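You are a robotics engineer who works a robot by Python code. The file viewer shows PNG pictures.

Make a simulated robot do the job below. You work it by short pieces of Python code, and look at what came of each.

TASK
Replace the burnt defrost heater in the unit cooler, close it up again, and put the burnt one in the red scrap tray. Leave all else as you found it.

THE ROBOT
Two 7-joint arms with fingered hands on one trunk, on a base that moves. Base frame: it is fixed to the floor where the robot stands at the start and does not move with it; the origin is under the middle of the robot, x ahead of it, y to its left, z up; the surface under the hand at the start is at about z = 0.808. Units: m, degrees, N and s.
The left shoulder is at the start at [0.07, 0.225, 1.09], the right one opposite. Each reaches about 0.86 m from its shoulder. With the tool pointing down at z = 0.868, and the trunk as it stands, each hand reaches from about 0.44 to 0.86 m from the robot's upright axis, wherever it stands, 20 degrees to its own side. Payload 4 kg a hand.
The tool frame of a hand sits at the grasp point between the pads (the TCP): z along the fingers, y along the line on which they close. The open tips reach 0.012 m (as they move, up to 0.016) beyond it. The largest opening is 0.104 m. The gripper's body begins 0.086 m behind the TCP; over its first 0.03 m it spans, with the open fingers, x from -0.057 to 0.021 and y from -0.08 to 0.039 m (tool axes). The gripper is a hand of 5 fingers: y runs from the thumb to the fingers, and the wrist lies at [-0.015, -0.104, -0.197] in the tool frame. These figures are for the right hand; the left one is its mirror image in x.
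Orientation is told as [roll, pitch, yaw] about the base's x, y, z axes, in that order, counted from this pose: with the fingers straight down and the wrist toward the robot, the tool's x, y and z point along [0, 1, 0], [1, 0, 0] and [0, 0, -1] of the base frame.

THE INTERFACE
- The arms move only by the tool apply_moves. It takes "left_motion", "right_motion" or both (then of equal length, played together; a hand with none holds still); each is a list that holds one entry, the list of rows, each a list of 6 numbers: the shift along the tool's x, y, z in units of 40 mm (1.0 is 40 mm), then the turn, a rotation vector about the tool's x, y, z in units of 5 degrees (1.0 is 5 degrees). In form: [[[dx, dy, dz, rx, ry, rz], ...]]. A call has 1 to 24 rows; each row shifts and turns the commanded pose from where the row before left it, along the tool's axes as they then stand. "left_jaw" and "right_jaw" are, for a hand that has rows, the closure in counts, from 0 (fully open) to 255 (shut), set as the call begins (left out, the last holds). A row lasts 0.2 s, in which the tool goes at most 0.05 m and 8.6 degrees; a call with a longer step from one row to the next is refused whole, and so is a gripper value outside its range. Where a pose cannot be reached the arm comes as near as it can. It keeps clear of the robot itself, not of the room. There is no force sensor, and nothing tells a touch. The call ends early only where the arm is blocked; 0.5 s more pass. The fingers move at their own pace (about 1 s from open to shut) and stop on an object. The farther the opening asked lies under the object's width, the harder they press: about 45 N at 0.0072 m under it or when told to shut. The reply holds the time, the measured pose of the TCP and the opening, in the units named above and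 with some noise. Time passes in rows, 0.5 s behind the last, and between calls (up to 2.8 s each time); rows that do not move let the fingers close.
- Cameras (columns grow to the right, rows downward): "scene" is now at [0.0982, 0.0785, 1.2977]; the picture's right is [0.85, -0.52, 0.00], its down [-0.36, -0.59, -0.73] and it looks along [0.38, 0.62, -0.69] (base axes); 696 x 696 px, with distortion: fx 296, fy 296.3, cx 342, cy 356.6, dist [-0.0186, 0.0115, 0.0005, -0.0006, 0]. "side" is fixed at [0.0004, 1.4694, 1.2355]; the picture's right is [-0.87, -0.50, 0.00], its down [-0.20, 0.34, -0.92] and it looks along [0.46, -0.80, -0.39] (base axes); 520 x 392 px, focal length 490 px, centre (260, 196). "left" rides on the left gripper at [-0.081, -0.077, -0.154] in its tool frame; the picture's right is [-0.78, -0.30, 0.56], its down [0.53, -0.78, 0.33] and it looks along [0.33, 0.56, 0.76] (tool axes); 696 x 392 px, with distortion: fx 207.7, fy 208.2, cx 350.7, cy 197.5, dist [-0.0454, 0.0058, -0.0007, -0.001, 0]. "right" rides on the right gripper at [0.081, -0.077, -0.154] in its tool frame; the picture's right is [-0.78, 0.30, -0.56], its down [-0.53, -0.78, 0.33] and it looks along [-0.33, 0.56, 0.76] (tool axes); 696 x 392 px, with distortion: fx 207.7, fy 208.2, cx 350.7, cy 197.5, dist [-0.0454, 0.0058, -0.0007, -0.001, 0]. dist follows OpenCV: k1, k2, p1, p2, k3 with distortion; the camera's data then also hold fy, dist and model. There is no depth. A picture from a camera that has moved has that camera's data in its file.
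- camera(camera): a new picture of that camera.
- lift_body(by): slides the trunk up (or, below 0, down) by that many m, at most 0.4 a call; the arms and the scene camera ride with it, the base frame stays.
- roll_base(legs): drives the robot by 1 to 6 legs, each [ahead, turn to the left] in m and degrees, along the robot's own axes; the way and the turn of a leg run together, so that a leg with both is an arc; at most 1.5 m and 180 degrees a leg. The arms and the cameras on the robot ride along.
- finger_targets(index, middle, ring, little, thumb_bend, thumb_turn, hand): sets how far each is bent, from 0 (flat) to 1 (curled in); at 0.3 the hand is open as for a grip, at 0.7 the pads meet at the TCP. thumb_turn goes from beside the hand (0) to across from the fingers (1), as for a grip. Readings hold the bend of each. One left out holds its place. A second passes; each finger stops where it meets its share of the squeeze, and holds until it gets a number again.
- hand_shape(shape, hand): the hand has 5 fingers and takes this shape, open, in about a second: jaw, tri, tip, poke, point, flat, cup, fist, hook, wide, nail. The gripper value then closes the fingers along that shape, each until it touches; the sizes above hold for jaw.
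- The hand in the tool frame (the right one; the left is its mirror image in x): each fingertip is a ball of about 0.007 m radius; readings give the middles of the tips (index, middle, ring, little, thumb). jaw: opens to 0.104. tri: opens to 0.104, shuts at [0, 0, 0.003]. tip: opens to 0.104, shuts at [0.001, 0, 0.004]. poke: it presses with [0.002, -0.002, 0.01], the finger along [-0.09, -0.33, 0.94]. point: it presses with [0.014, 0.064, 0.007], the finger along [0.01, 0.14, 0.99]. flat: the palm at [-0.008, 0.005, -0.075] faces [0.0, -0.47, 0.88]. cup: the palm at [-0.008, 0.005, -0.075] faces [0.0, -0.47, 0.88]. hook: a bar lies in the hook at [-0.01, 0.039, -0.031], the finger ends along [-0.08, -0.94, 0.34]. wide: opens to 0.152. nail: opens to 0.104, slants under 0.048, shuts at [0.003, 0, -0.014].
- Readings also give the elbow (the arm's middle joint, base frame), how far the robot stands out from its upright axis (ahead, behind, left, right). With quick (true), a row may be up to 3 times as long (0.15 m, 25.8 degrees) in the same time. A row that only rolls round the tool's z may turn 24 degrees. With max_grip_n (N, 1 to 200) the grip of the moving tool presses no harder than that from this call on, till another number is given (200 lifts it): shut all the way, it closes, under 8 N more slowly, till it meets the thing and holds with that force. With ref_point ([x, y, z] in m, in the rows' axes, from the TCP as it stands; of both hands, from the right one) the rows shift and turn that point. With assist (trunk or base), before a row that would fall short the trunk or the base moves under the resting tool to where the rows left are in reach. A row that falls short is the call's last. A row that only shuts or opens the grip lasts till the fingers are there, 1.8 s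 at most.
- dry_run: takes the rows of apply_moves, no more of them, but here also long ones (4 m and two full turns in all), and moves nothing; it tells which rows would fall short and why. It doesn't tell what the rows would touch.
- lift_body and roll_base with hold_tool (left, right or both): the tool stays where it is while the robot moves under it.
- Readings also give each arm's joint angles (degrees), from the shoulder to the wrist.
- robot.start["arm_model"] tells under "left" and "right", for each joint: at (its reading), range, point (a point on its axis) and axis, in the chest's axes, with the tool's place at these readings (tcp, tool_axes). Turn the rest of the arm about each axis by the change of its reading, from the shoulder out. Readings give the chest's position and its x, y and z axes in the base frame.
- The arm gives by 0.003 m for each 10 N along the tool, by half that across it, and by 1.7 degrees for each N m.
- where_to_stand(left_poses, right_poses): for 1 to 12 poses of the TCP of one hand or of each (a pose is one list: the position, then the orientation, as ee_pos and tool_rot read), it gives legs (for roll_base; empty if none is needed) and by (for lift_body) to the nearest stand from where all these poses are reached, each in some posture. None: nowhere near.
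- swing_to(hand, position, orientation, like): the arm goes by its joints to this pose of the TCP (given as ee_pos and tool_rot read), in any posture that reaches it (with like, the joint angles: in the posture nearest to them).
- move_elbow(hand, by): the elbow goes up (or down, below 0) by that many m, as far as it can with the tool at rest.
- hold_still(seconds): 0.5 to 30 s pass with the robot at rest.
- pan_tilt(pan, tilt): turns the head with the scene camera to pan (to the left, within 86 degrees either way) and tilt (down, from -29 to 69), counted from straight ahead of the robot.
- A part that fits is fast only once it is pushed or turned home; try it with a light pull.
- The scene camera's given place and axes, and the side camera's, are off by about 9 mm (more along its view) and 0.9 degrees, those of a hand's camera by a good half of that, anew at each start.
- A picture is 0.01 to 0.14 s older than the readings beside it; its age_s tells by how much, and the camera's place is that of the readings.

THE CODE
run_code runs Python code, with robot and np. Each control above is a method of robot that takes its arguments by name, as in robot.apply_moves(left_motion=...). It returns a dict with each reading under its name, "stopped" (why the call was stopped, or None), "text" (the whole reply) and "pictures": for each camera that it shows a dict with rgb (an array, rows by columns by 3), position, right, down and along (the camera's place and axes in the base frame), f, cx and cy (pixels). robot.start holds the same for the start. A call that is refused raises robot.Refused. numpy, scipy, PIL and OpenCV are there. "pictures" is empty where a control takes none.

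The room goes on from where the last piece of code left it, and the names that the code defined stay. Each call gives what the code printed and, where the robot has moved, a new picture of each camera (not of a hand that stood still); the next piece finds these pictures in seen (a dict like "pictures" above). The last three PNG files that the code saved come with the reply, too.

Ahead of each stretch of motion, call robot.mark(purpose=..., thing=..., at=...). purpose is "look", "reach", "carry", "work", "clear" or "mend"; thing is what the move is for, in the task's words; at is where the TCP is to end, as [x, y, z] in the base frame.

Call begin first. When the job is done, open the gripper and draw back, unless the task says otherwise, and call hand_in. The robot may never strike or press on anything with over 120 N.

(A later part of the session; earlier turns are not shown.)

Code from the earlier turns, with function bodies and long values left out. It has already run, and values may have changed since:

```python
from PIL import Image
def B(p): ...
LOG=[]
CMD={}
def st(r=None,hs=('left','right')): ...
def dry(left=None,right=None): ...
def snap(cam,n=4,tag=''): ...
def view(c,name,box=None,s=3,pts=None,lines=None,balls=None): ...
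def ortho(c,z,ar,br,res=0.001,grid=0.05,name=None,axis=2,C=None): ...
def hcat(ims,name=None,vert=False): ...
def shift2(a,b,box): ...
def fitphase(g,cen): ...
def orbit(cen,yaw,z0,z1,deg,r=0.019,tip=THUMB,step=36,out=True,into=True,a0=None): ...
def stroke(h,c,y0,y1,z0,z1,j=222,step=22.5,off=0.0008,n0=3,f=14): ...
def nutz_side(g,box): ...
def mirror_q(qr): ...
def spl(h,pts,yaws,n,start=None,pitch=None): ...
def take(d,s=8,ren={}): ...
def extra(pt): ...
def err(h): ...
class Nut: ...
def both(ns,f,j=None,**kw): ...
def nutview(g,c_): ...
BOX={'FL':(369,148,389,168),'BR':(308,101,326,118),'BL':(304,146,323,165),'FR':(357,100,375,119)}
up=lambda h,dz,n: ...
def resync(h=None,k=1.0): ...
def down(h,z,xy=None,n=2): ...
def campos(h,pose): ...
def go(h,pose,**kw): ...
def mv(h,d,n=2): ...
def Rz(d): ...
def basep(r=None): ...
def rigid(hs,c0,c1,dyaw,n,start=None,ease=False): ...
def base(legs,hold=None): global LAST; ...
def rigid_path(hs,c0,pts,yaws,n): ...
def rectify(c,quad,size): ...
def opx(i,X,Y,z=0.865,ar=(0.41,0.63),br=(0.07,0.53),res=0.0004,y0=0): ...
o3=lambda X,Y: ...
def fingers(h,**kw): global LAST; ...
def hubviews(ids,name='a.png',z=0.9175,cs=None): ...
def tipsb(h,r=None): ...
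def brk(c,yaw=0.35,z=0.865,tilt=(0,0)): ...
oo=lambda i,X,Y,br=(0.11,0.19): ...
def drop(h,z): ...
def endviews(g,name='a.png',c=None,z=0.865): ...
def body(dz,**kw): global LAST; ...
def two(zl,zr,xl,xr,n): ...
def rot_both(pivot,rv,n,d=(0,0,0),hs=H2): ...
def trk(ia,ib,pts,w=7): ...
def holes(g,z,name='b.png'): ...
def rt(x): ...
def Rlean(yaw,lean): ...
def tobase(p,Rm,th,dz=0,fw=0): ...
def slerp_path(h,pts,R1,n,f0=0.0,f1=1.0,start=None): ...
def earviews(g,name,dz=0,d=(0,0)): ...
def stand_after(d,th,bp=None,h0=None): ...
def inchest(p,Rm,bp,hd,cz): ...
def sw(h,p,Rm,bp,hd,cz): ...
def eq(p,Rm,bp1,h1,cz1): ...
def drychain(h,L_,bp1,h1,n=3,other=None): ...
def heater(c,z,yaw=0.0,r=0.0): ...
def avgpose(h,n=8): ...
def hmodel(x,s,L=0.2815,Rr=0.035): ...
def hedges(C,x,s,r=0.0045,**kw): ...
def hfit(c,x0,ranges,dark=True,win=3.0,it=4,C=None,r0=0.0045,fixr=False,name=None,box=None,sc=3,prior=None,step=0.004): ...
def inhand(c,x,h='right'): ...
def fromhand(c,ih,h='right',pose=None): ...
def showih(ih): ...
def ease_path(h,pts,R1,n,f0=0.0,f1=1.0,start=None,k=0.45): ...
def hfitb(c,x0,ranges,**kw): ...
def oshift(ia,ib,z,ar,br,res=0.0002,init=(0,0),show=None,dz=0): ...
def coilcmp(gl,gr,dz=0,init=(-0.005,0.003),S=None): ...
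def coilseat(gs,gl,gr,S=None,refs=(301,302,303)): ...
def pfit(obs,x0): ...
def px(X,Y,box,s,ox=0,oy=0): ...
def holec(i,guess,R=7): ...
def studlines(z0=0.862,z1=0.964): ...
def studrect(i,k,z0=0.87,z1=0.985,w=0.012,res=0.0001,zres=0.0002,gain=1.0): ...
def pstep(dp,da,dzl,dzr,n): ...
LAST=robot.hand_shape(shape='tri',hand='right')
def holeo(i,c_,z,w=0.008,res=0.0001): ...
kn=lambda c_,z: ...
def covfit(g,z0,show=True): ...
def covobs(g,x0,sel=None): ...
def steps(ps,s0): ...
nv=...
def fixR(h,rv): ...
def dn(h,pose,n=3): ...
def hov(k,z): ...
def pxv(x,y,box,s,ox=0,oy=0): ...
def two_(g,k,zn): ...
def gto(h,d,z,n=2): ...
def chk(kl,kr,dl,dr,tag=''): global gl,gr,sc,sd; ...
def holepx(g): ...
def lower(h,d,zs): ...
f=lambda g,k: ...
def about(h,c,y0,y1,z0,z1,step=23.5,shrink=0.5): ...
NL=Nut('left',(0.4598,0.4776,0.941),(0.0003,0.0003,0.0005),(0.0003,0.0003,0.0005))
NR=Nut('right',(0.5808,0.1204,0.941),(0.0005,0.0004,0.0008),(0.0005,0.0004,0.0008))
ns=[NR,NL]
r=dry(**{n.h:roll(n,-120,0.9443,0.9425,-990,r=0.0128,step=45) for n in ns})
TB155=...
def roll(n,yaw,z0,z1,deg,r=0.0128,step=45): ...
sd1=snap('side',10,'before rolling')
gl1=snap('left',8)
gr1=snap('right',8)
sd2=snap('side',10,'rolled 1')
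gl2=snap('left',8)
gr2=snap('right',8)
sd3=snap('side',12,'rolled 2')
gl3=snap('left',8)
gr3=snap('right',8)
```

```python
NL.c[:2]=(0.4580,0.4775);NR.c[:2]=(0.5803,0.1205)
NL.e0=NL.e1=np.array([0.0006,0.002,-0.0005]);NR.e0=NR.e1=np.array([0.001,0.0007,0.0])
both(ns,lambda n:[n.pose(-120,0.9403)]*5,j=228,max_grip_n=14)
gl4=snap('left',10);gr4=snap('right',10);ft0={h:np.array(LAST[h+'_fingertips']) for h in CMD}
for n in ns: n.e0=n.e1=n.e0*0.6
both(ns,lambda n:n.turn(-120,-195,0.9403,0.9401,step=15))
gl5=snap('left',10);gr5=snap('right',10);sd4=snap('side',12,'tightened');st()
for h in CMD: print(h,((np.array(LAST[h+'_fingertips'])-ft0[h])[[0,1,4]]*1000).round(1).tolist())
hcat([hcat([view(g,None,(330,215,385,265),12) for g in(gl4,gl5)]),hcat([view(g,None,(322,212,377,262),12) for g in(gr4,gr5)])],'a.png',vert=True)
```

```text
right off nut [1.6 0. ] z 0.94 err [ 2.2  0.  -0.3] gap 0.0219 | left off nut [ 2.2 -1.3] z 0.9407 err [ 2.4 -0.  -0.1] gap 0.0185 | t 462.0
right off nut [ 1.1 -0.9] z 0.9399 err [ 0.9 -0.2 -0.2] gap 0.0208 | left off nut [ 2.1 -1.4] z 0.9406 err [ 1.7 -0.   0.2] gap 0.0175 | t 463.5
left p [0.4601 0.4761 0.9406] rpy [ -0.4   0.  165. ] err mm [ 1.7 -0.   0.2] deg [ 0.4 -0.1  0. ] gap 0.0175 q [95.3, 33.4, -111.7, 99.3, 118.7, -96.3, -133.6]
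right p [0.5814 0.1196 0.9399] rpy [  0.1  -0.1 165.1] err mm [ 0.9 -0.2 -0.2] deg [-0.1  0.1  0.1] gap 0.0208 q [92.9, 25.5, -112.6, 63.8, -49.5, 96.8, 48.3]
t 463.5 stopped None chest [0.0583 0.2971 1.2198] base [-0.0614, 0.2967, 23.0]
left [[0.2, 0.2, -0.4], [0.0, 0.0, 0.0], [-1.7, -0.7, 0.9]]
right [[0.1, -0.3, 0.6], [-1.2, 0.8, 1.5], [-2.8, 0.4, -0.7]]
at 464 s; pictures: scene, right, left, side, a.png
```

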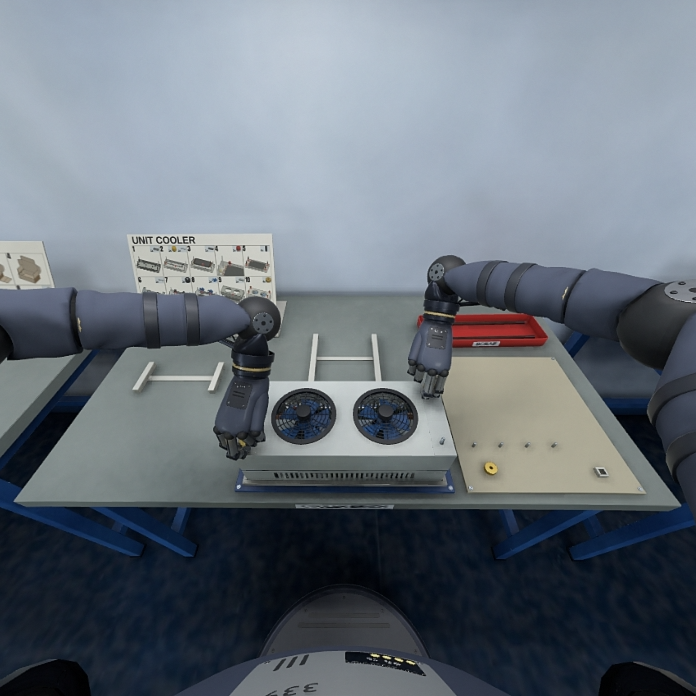

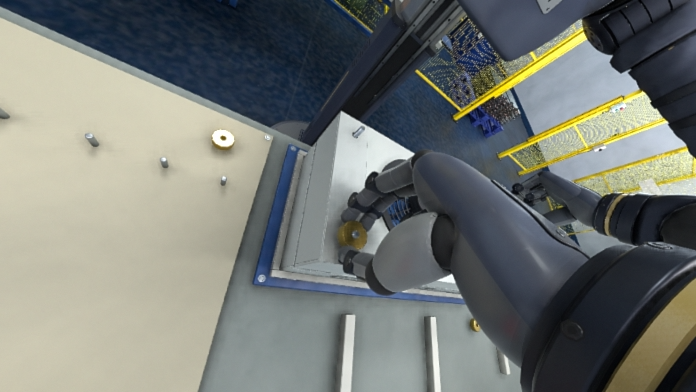

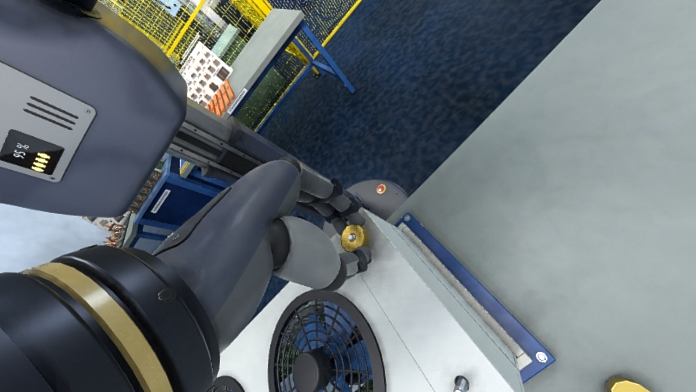

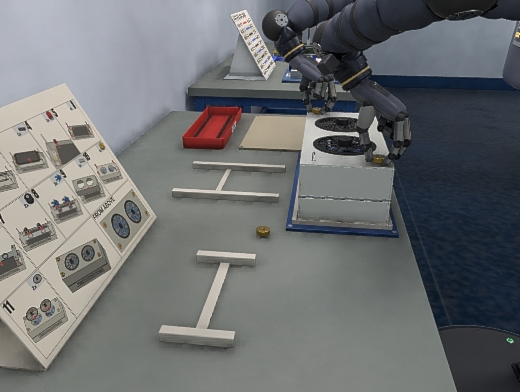

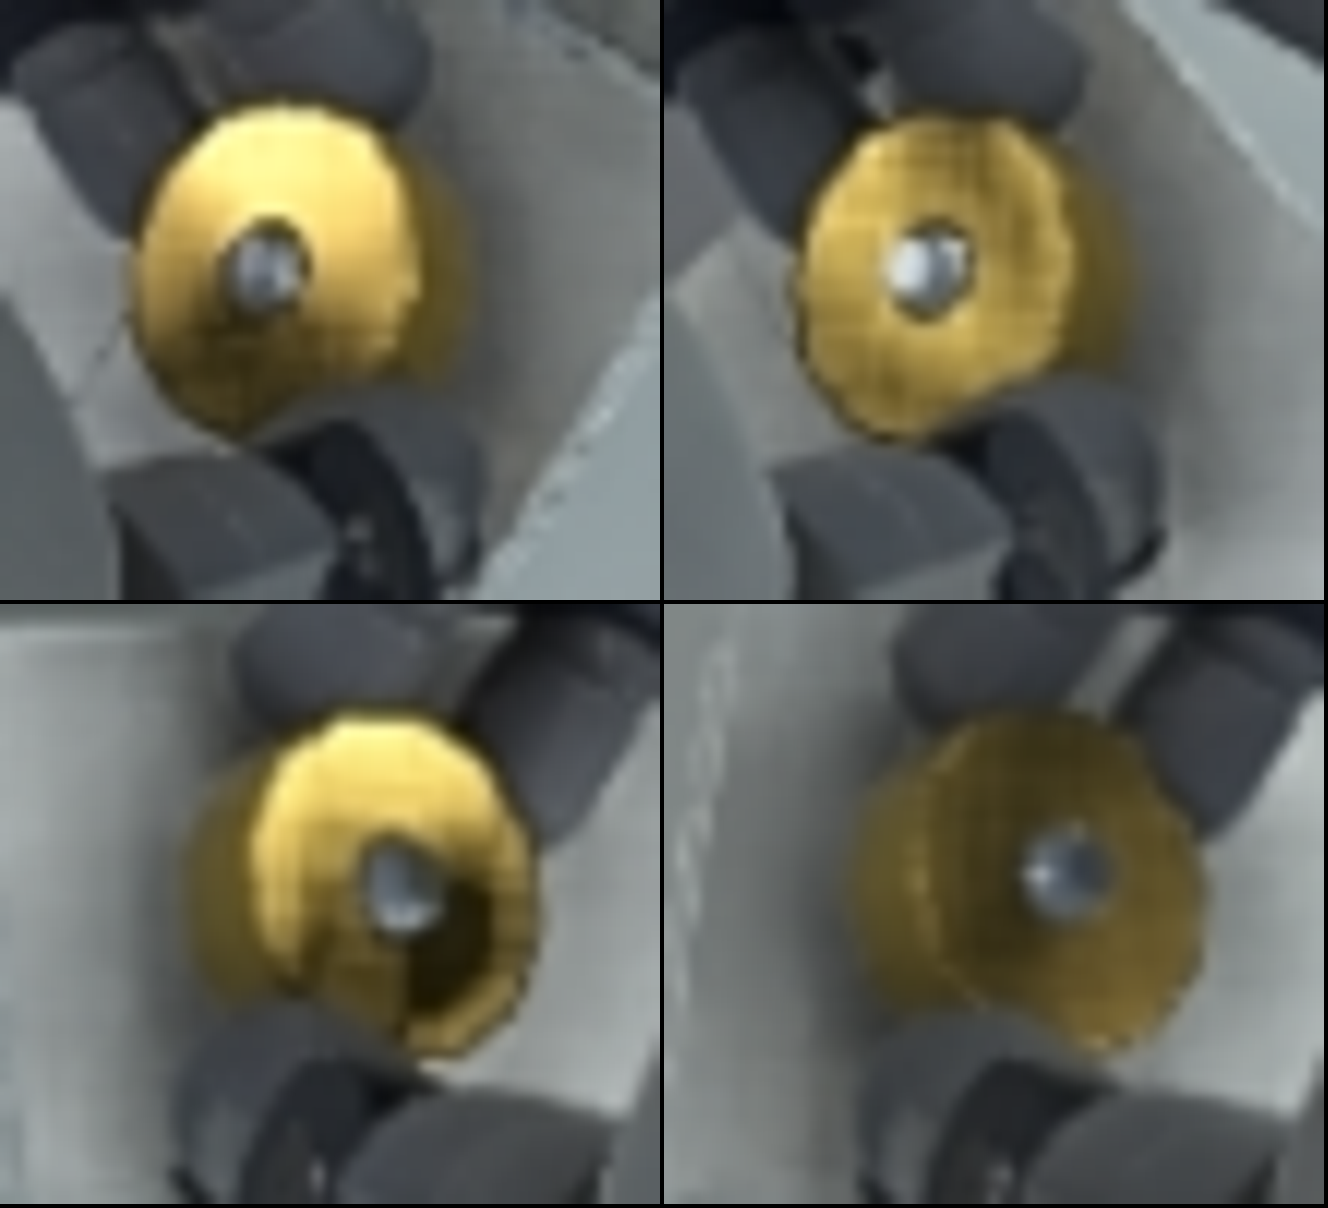

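```python
tag=lambda t,cam:[g for g in LOG if g['tag']==t and g['cam']==cam][-1]
a,b=tag('nut on FL','left'),tag('FL started','left');c_,d_=tag('nut on BR','right'),tag('BR started','right')
for nm,x,y in(('L free',a,b),('R free',c_,d_),('L tight',gl4,gl5),('R tight',gr4,gr5)):
    h=x['cam'];print(nm,((np.array(y['r'][h+'_fingertips'])-np.array(x['r'][h+'_fingertips']))[[0,1,4]]*1000).round(1).tolist())
hcat([hcat([view(g,None,(325,205,385,275),6) for g in(a,b,gl4,gl5)]),hcat([view(g,None,(322,205,382,275),6) for g in(c_,d_,gr4,gr5)])],'a.png',vert=True)
def nvr(g,c_,z=0.941):
    im=ortho(g,z,(c_[0]-0.017,c_[0]+0.017),(c_[1]-0.017,c_[1]+0.017),res=0.00008,grid=0);a=np.array(im).astype(float);return Image.fromarray(np.clip(255*(a/255)**0.7,0,255).astype('u1'))
hcat([hcat([nvr(g,NL.c) for g in(gl3,gl4,gl5)]),hcat([nvr(g,NR.c) for g in(gr3,gr4,gr5)])],'b.png',vert=True)
print([nutz_side(sd4,BOX[k]) for k in('FL','BR')])
```

```text
L free [[-0.9, 0.7, -0.1], [0.5, -0.6, 0.1], [-0.1, 0.4, -0.6]]
R free [[-0.1, -0.3, -0.5], [-0.3, -0.5, 0.1], [-0.3, -1.6, -0.5]]
L tight [[0.2, 0.2, -0.4], [0.0, 0.0, 0.0], [-1.7, -0.7, 0.9]]
R tight [[0.1, -0.3, 0.6], [-1.2, 0.8, 1.5], [-2.8, 0.4, -0.7]]
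[159.39, 110.52]
at 464 s; pictures: a.png, b.png
```

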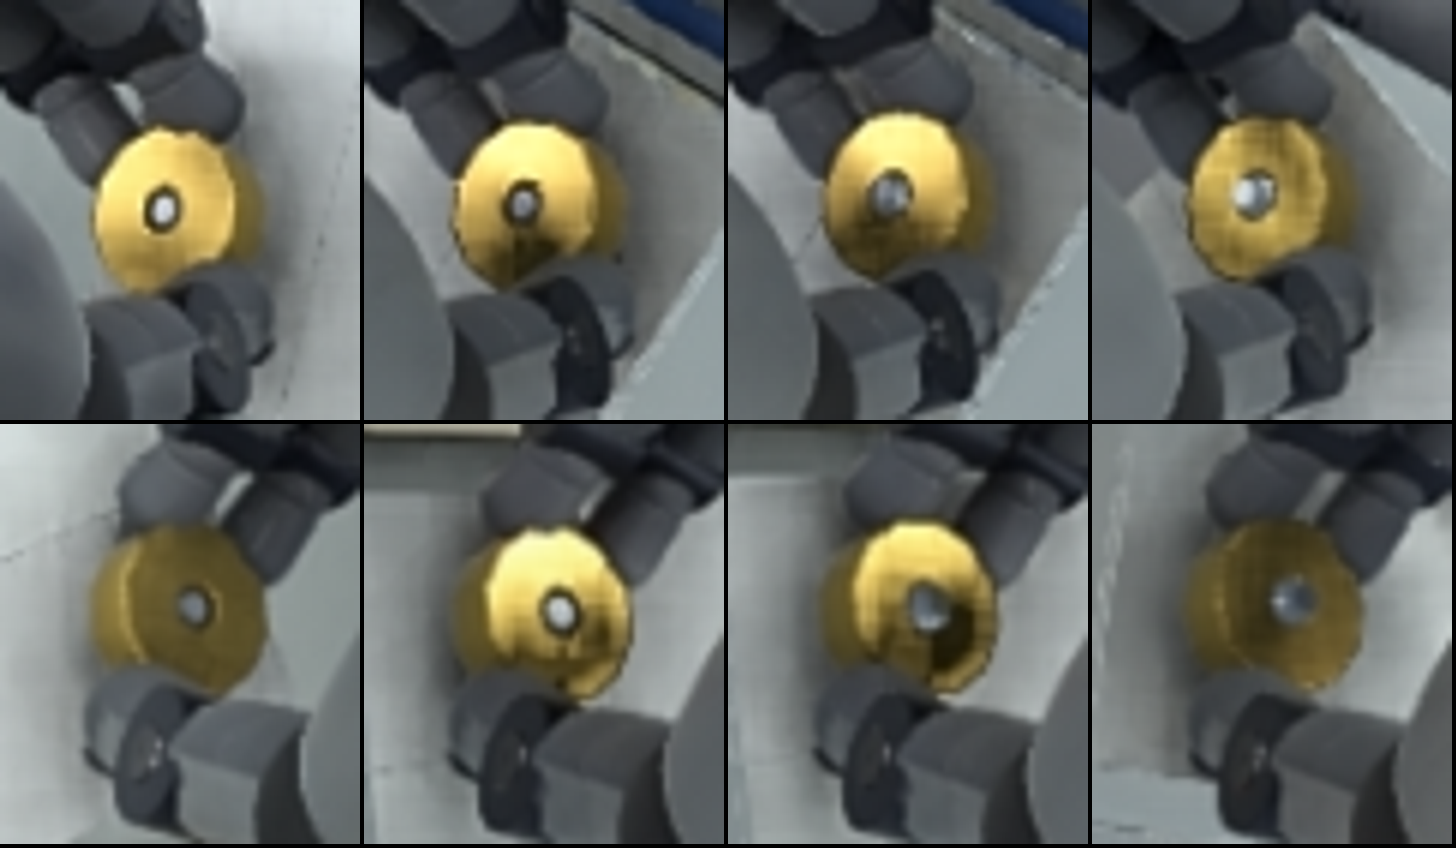

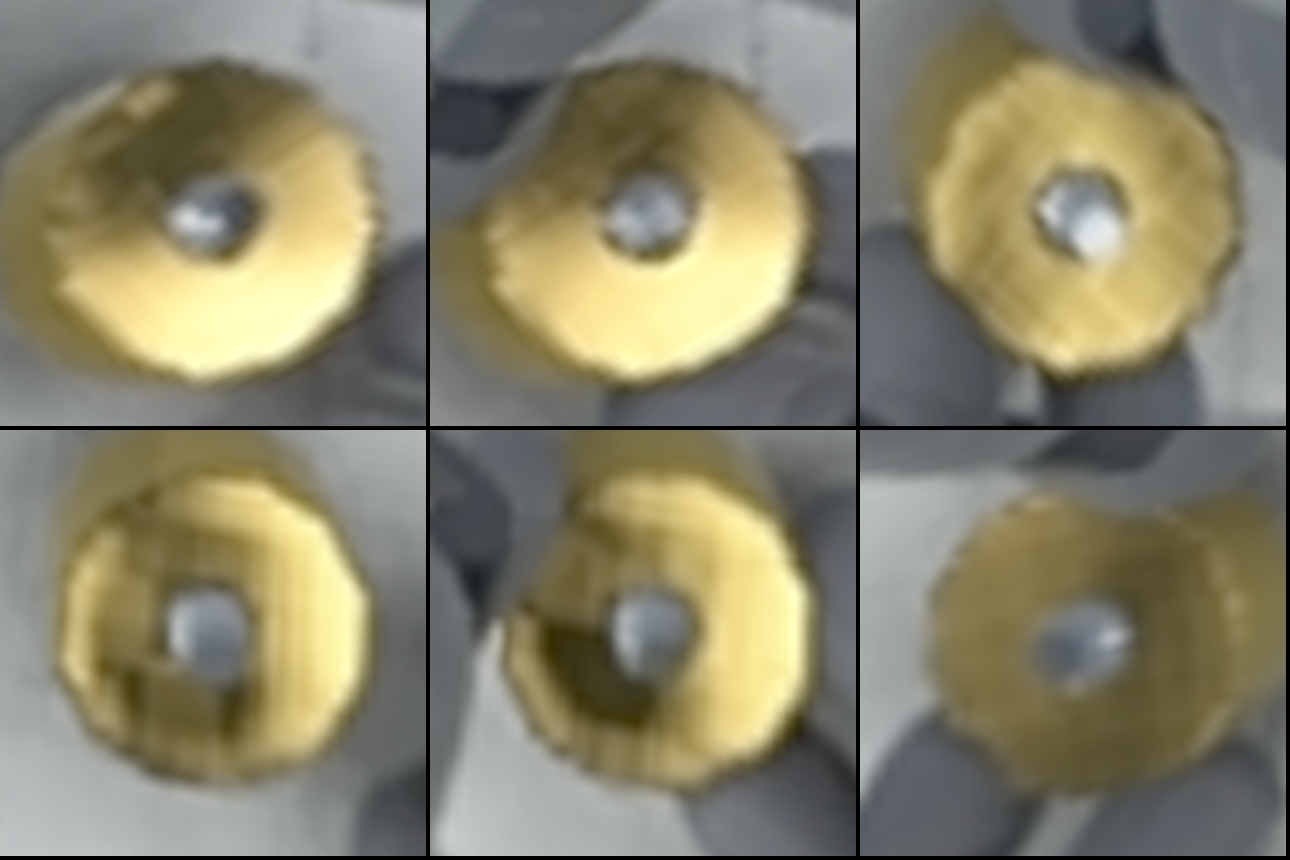

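```python
both(ns,lambda n:[n.pose(-195,0.9401)]*2+n.turn(-195,-212,0.9401,0.9401,step=6),j=245,max_grip_n=22)
gl6=snap('left',12);gr6=snap('right',12);sd5=snap('side',12,'snugged');st()
for h in CMD: print(h,((np.array(LAST[h+'_fingertips'])-ft0[h])[[0,1,4]]*1000).round(1).tolist())
hcat([hcat([view(g,None,(330,215,385,265),12) for g in(gl5,gl6)]),hcat([view(g,None,(322,212,377,262),12) for g in(gr5,gr6)])],'a.png',vert=True)
hcat([hcat([view(g,None,(362,142,396,172),14) for g in(sd4,sd5,LOG[5])]),hcat([view(g,None,(300,94,334,124),14) for g in(sd4,sd5,LOG[5])])],'b.png',vert=True)
print([nutz_side(sd5,BOX[k]) for k in('FL','BR')])
for g,n in((gl3,NL),(gl4,NL),(gl5,NL),(gl6,NL),(gr3,NR),(gr4,NR),(gr5,NR),(gr6,NR)):
    try: fitphase(g,n.c)
    except Exception as e: print(e)
```

```text
right off nut [ 1.1 -0.4] z 0.9399 err [ 1.   0.4 -0.2] gap 0.0181 | left off nut [1.1 0.9] z 0.9406 err [0.7 2.5 0.2] gap 0.016 | t 465.0
left p [0.4591 0.4784 0.9406] rpy [ -0.1   0.3 148.3] err mm [0.7 2.5 0.2] deg [-0.1 -0.3  0.3] gap 0.016 q [95.3, 30.7, -111.4, 101.7, 112.7, -100.7, -143.8]
right p [0.5814 0.1201 0.9399] rpy [  0.   -0.3 148.3] err mm [ 1.   0.4 -0.2] deg [0.2 0.3 0.3] gap 0.0181 q [92.8, 30.3, -111.6, 67.2, -45.8, 89.3, 61.2]
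t 465.0 stopped None chest [0.0585 0.2971 1.2197] base [-0.0614, 0.2967, 23.0]
left [[-0.9, -1.0, -1.3], [0.0, 0.0, 0.0], [-0.5, 0.5, 0.7]]
right [[0.1, -0.3, 0.6], [-1.4, -0.2, 0.5], [-1.4, 0.6, 1.6]]
[159.19, 110.24]
551  157 [6.7  6.74 6.87 6.97 7.1  7.18 7.13 7.09 7.04 6.82] best 0
553  156 [8.2  8.19 8.23 8.27 8.3  8.39 8.49 8.42 8.23 8.13] best 27
555  157 [7.2  7.45 7.72 7.94 7.91 7.7  7.36 7.16 7.13 7.09] best 27
558  169 [ 9.94  9.66  9.55  9.53  9.58  9.75  9.98 10.2  10.33 10.19] best 9
552  179 [7.21 6.85 6.4  6.14 6.05 6.13 6.34 6.71 7.07 7.28] best 12
554  153 [7.91 7.83 7.57 7.2  6.9  6.85 7.04 7.34 7.61 7.82] best 15
556  127 [8.33 8.21 8.06 7.95 7.86 8.02 8.26 8.41 8.44 8.36] best 12
559  135 [8.79 8.98 8.99 8.88 8.73 8.49 8.24 8.13 8.23 8.52] best 21
at 465 s; pictures: scene, right, left, side, a.png, b.png
```

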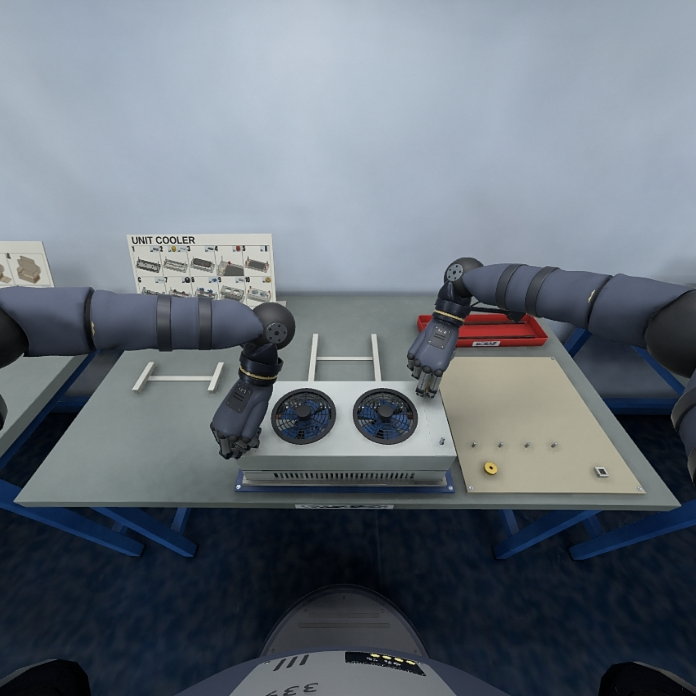

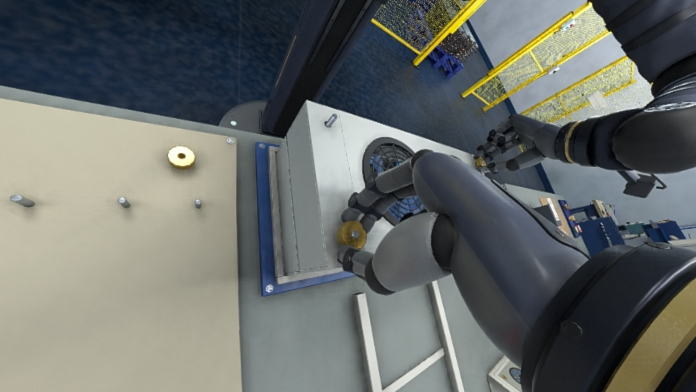

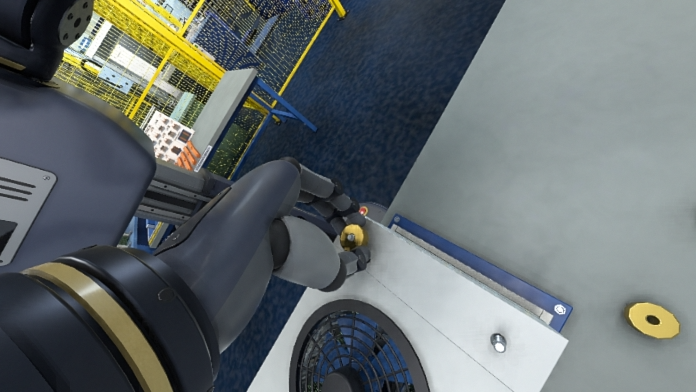

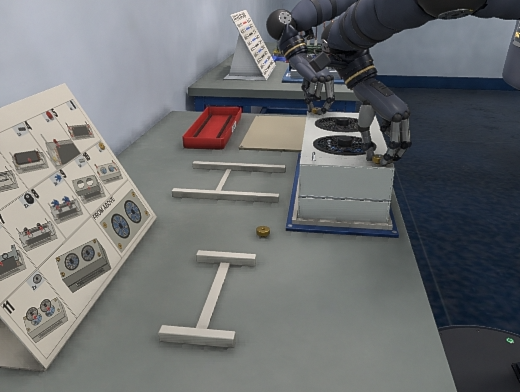

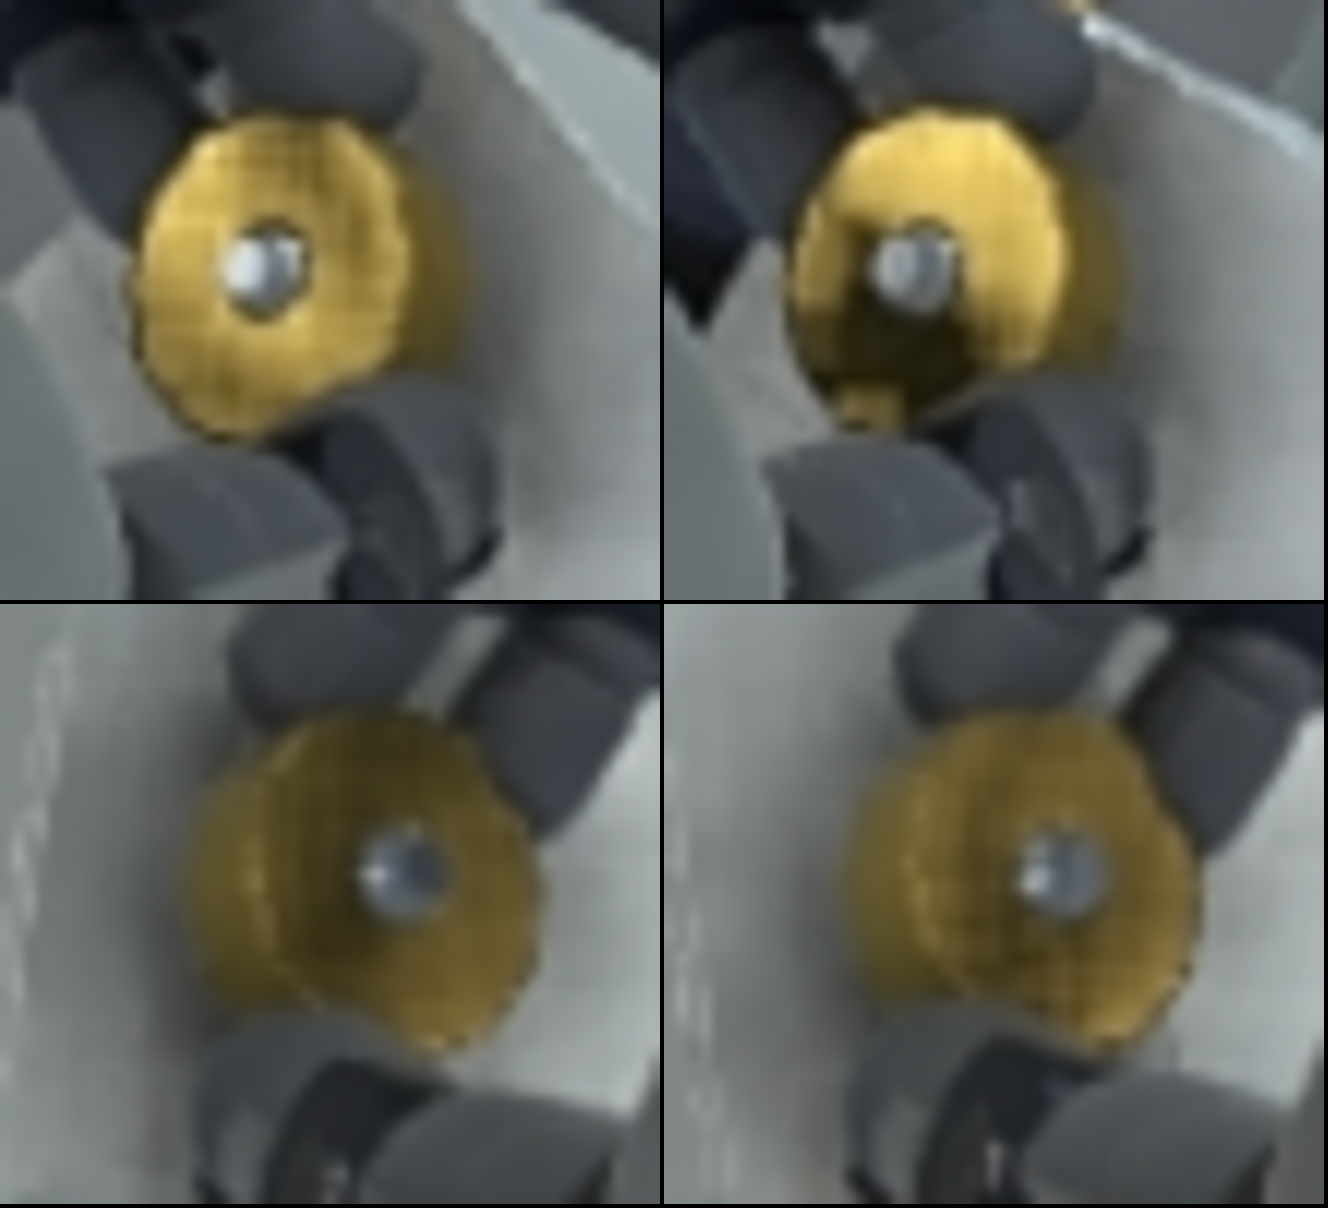

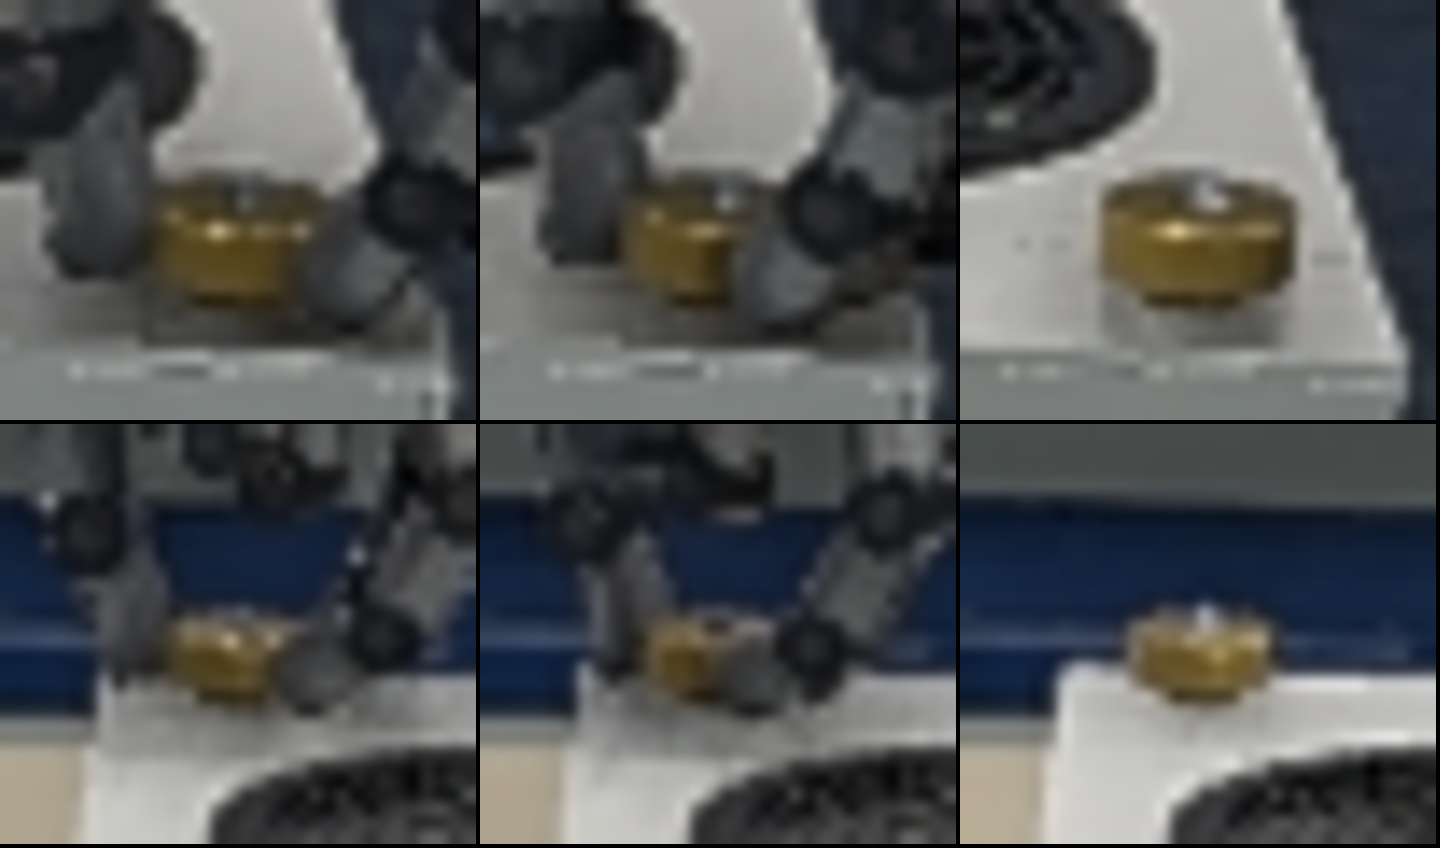

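```python
r=dry(**{n.h:n.turn(-212,-227,0.9401,0.9401,step=5) for n in ns})
if 'every row' in r['text']:
    both(ns,lambda n:n.turn(-212,-227,0.9401,0.9401,step=5))
    gl7=snap('left',16);gr7=snap('right',16);sd6=snap('side',12,'snugged2');st()
    for h in CMD: print(h,((np.array(LAST[h+'_fingertips'])-ft0[h])[[0,1,4]]*1000).round(1).tolist())
    hcat([hcat([view(g,None,(330,215,385,265),12) for g in(gl6,gl7)]),hcat([view(g,None,(322,212,377,262),12) for g in(gr6,gr7)])],'a.png',vert=True)
    for g,n in((gl6,NL),(gl7,NL),(gr6,NR),(gr7,NR)): fitphase(g,n.c)
    hcat([hcat([nvr(g,NL.c) for g in(gl5,gl6,gl7)]),hcat([nvr(g,NR.c) for g in(gr5,gr6,gr7)])],'b.png',vert=True)
```

```text
every row is in reach
left fingertips at the last pose, as now bent (base frame): [[0.23, 0.629, 0.937], [0.221, 0.614, 0.936], [0.233, 0.591, 1.006], [0.228, 0.58, 1.01], [0.254, 0.61, 0.937]]
right fingertips at the last pose, as now bent (base frame): [[0.472, 0.333, 0.935], [0.48, 0.349, 0.936], [0.503, 0.356, 1.005], [0.509, 0.367, 1.009], [0.505, 0.328, 0.937]]
right off nut [1.2 0.3] z 0.9407 err [1.2 1.3 0.6] gap 0.0181 | left off nut [1.3 0.7] z 0.9406 err [1.1 2.5 0.2] gap 0.016 | t 466.0
left p [0.4593 0.4782 0.9406] rpy [ -0.1   0.1 133. ] err mm [1.1 2.5 0.2] deg [-0.  -0.1  0. ] gap 0.016 q [95.4, 28.5, -112.4, 104.6, 106.4, -102.8, -153.2]
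right p [0.5815 0.1208 0.9407] rpy [  0.1  -0.2 133.2] err mm [1.2 1.3 0.6] deg [0.1 0.2 0.2] gap 0.0181 q [92.6, 34.9, -111.4, 71.5, -43.9, 80.5, 72.6]
t 466.0 stopped None chest [0.0584 0.2971 1.2253] base [-0.0614, 0.2967, 23.0]
left [[-0.9, -1.0, -1.3], [0.0, 0.0, 0.0], [-0.9, 0.3, -0.3]]
right [[0.1, -0.3, 0.6], [-1.4, -0.2, 0.5], [-1.4, 0.6, 1.6]]
558  169 [ 9.94  9.66  9.55  9.53  9.58  9.75  9.98 10.2  10.33 10.19] best 9
561  134 [6.46 6.73 6.85 6.76 6.44 6.04 5.7  5.58 5.83 6.16] best 21
559  135 [8.79 8.98 8.99 8.88 8.73 8.49 8.24 8.13 8.23 8.52] best 21
562  165 [ 9.39  9.39  9.57  9.79  9.98 10.17 10.29 10.18  9.94  9.59] best 3
at 466 s; pictures: scene, right, left, side, a.png, b.png
```

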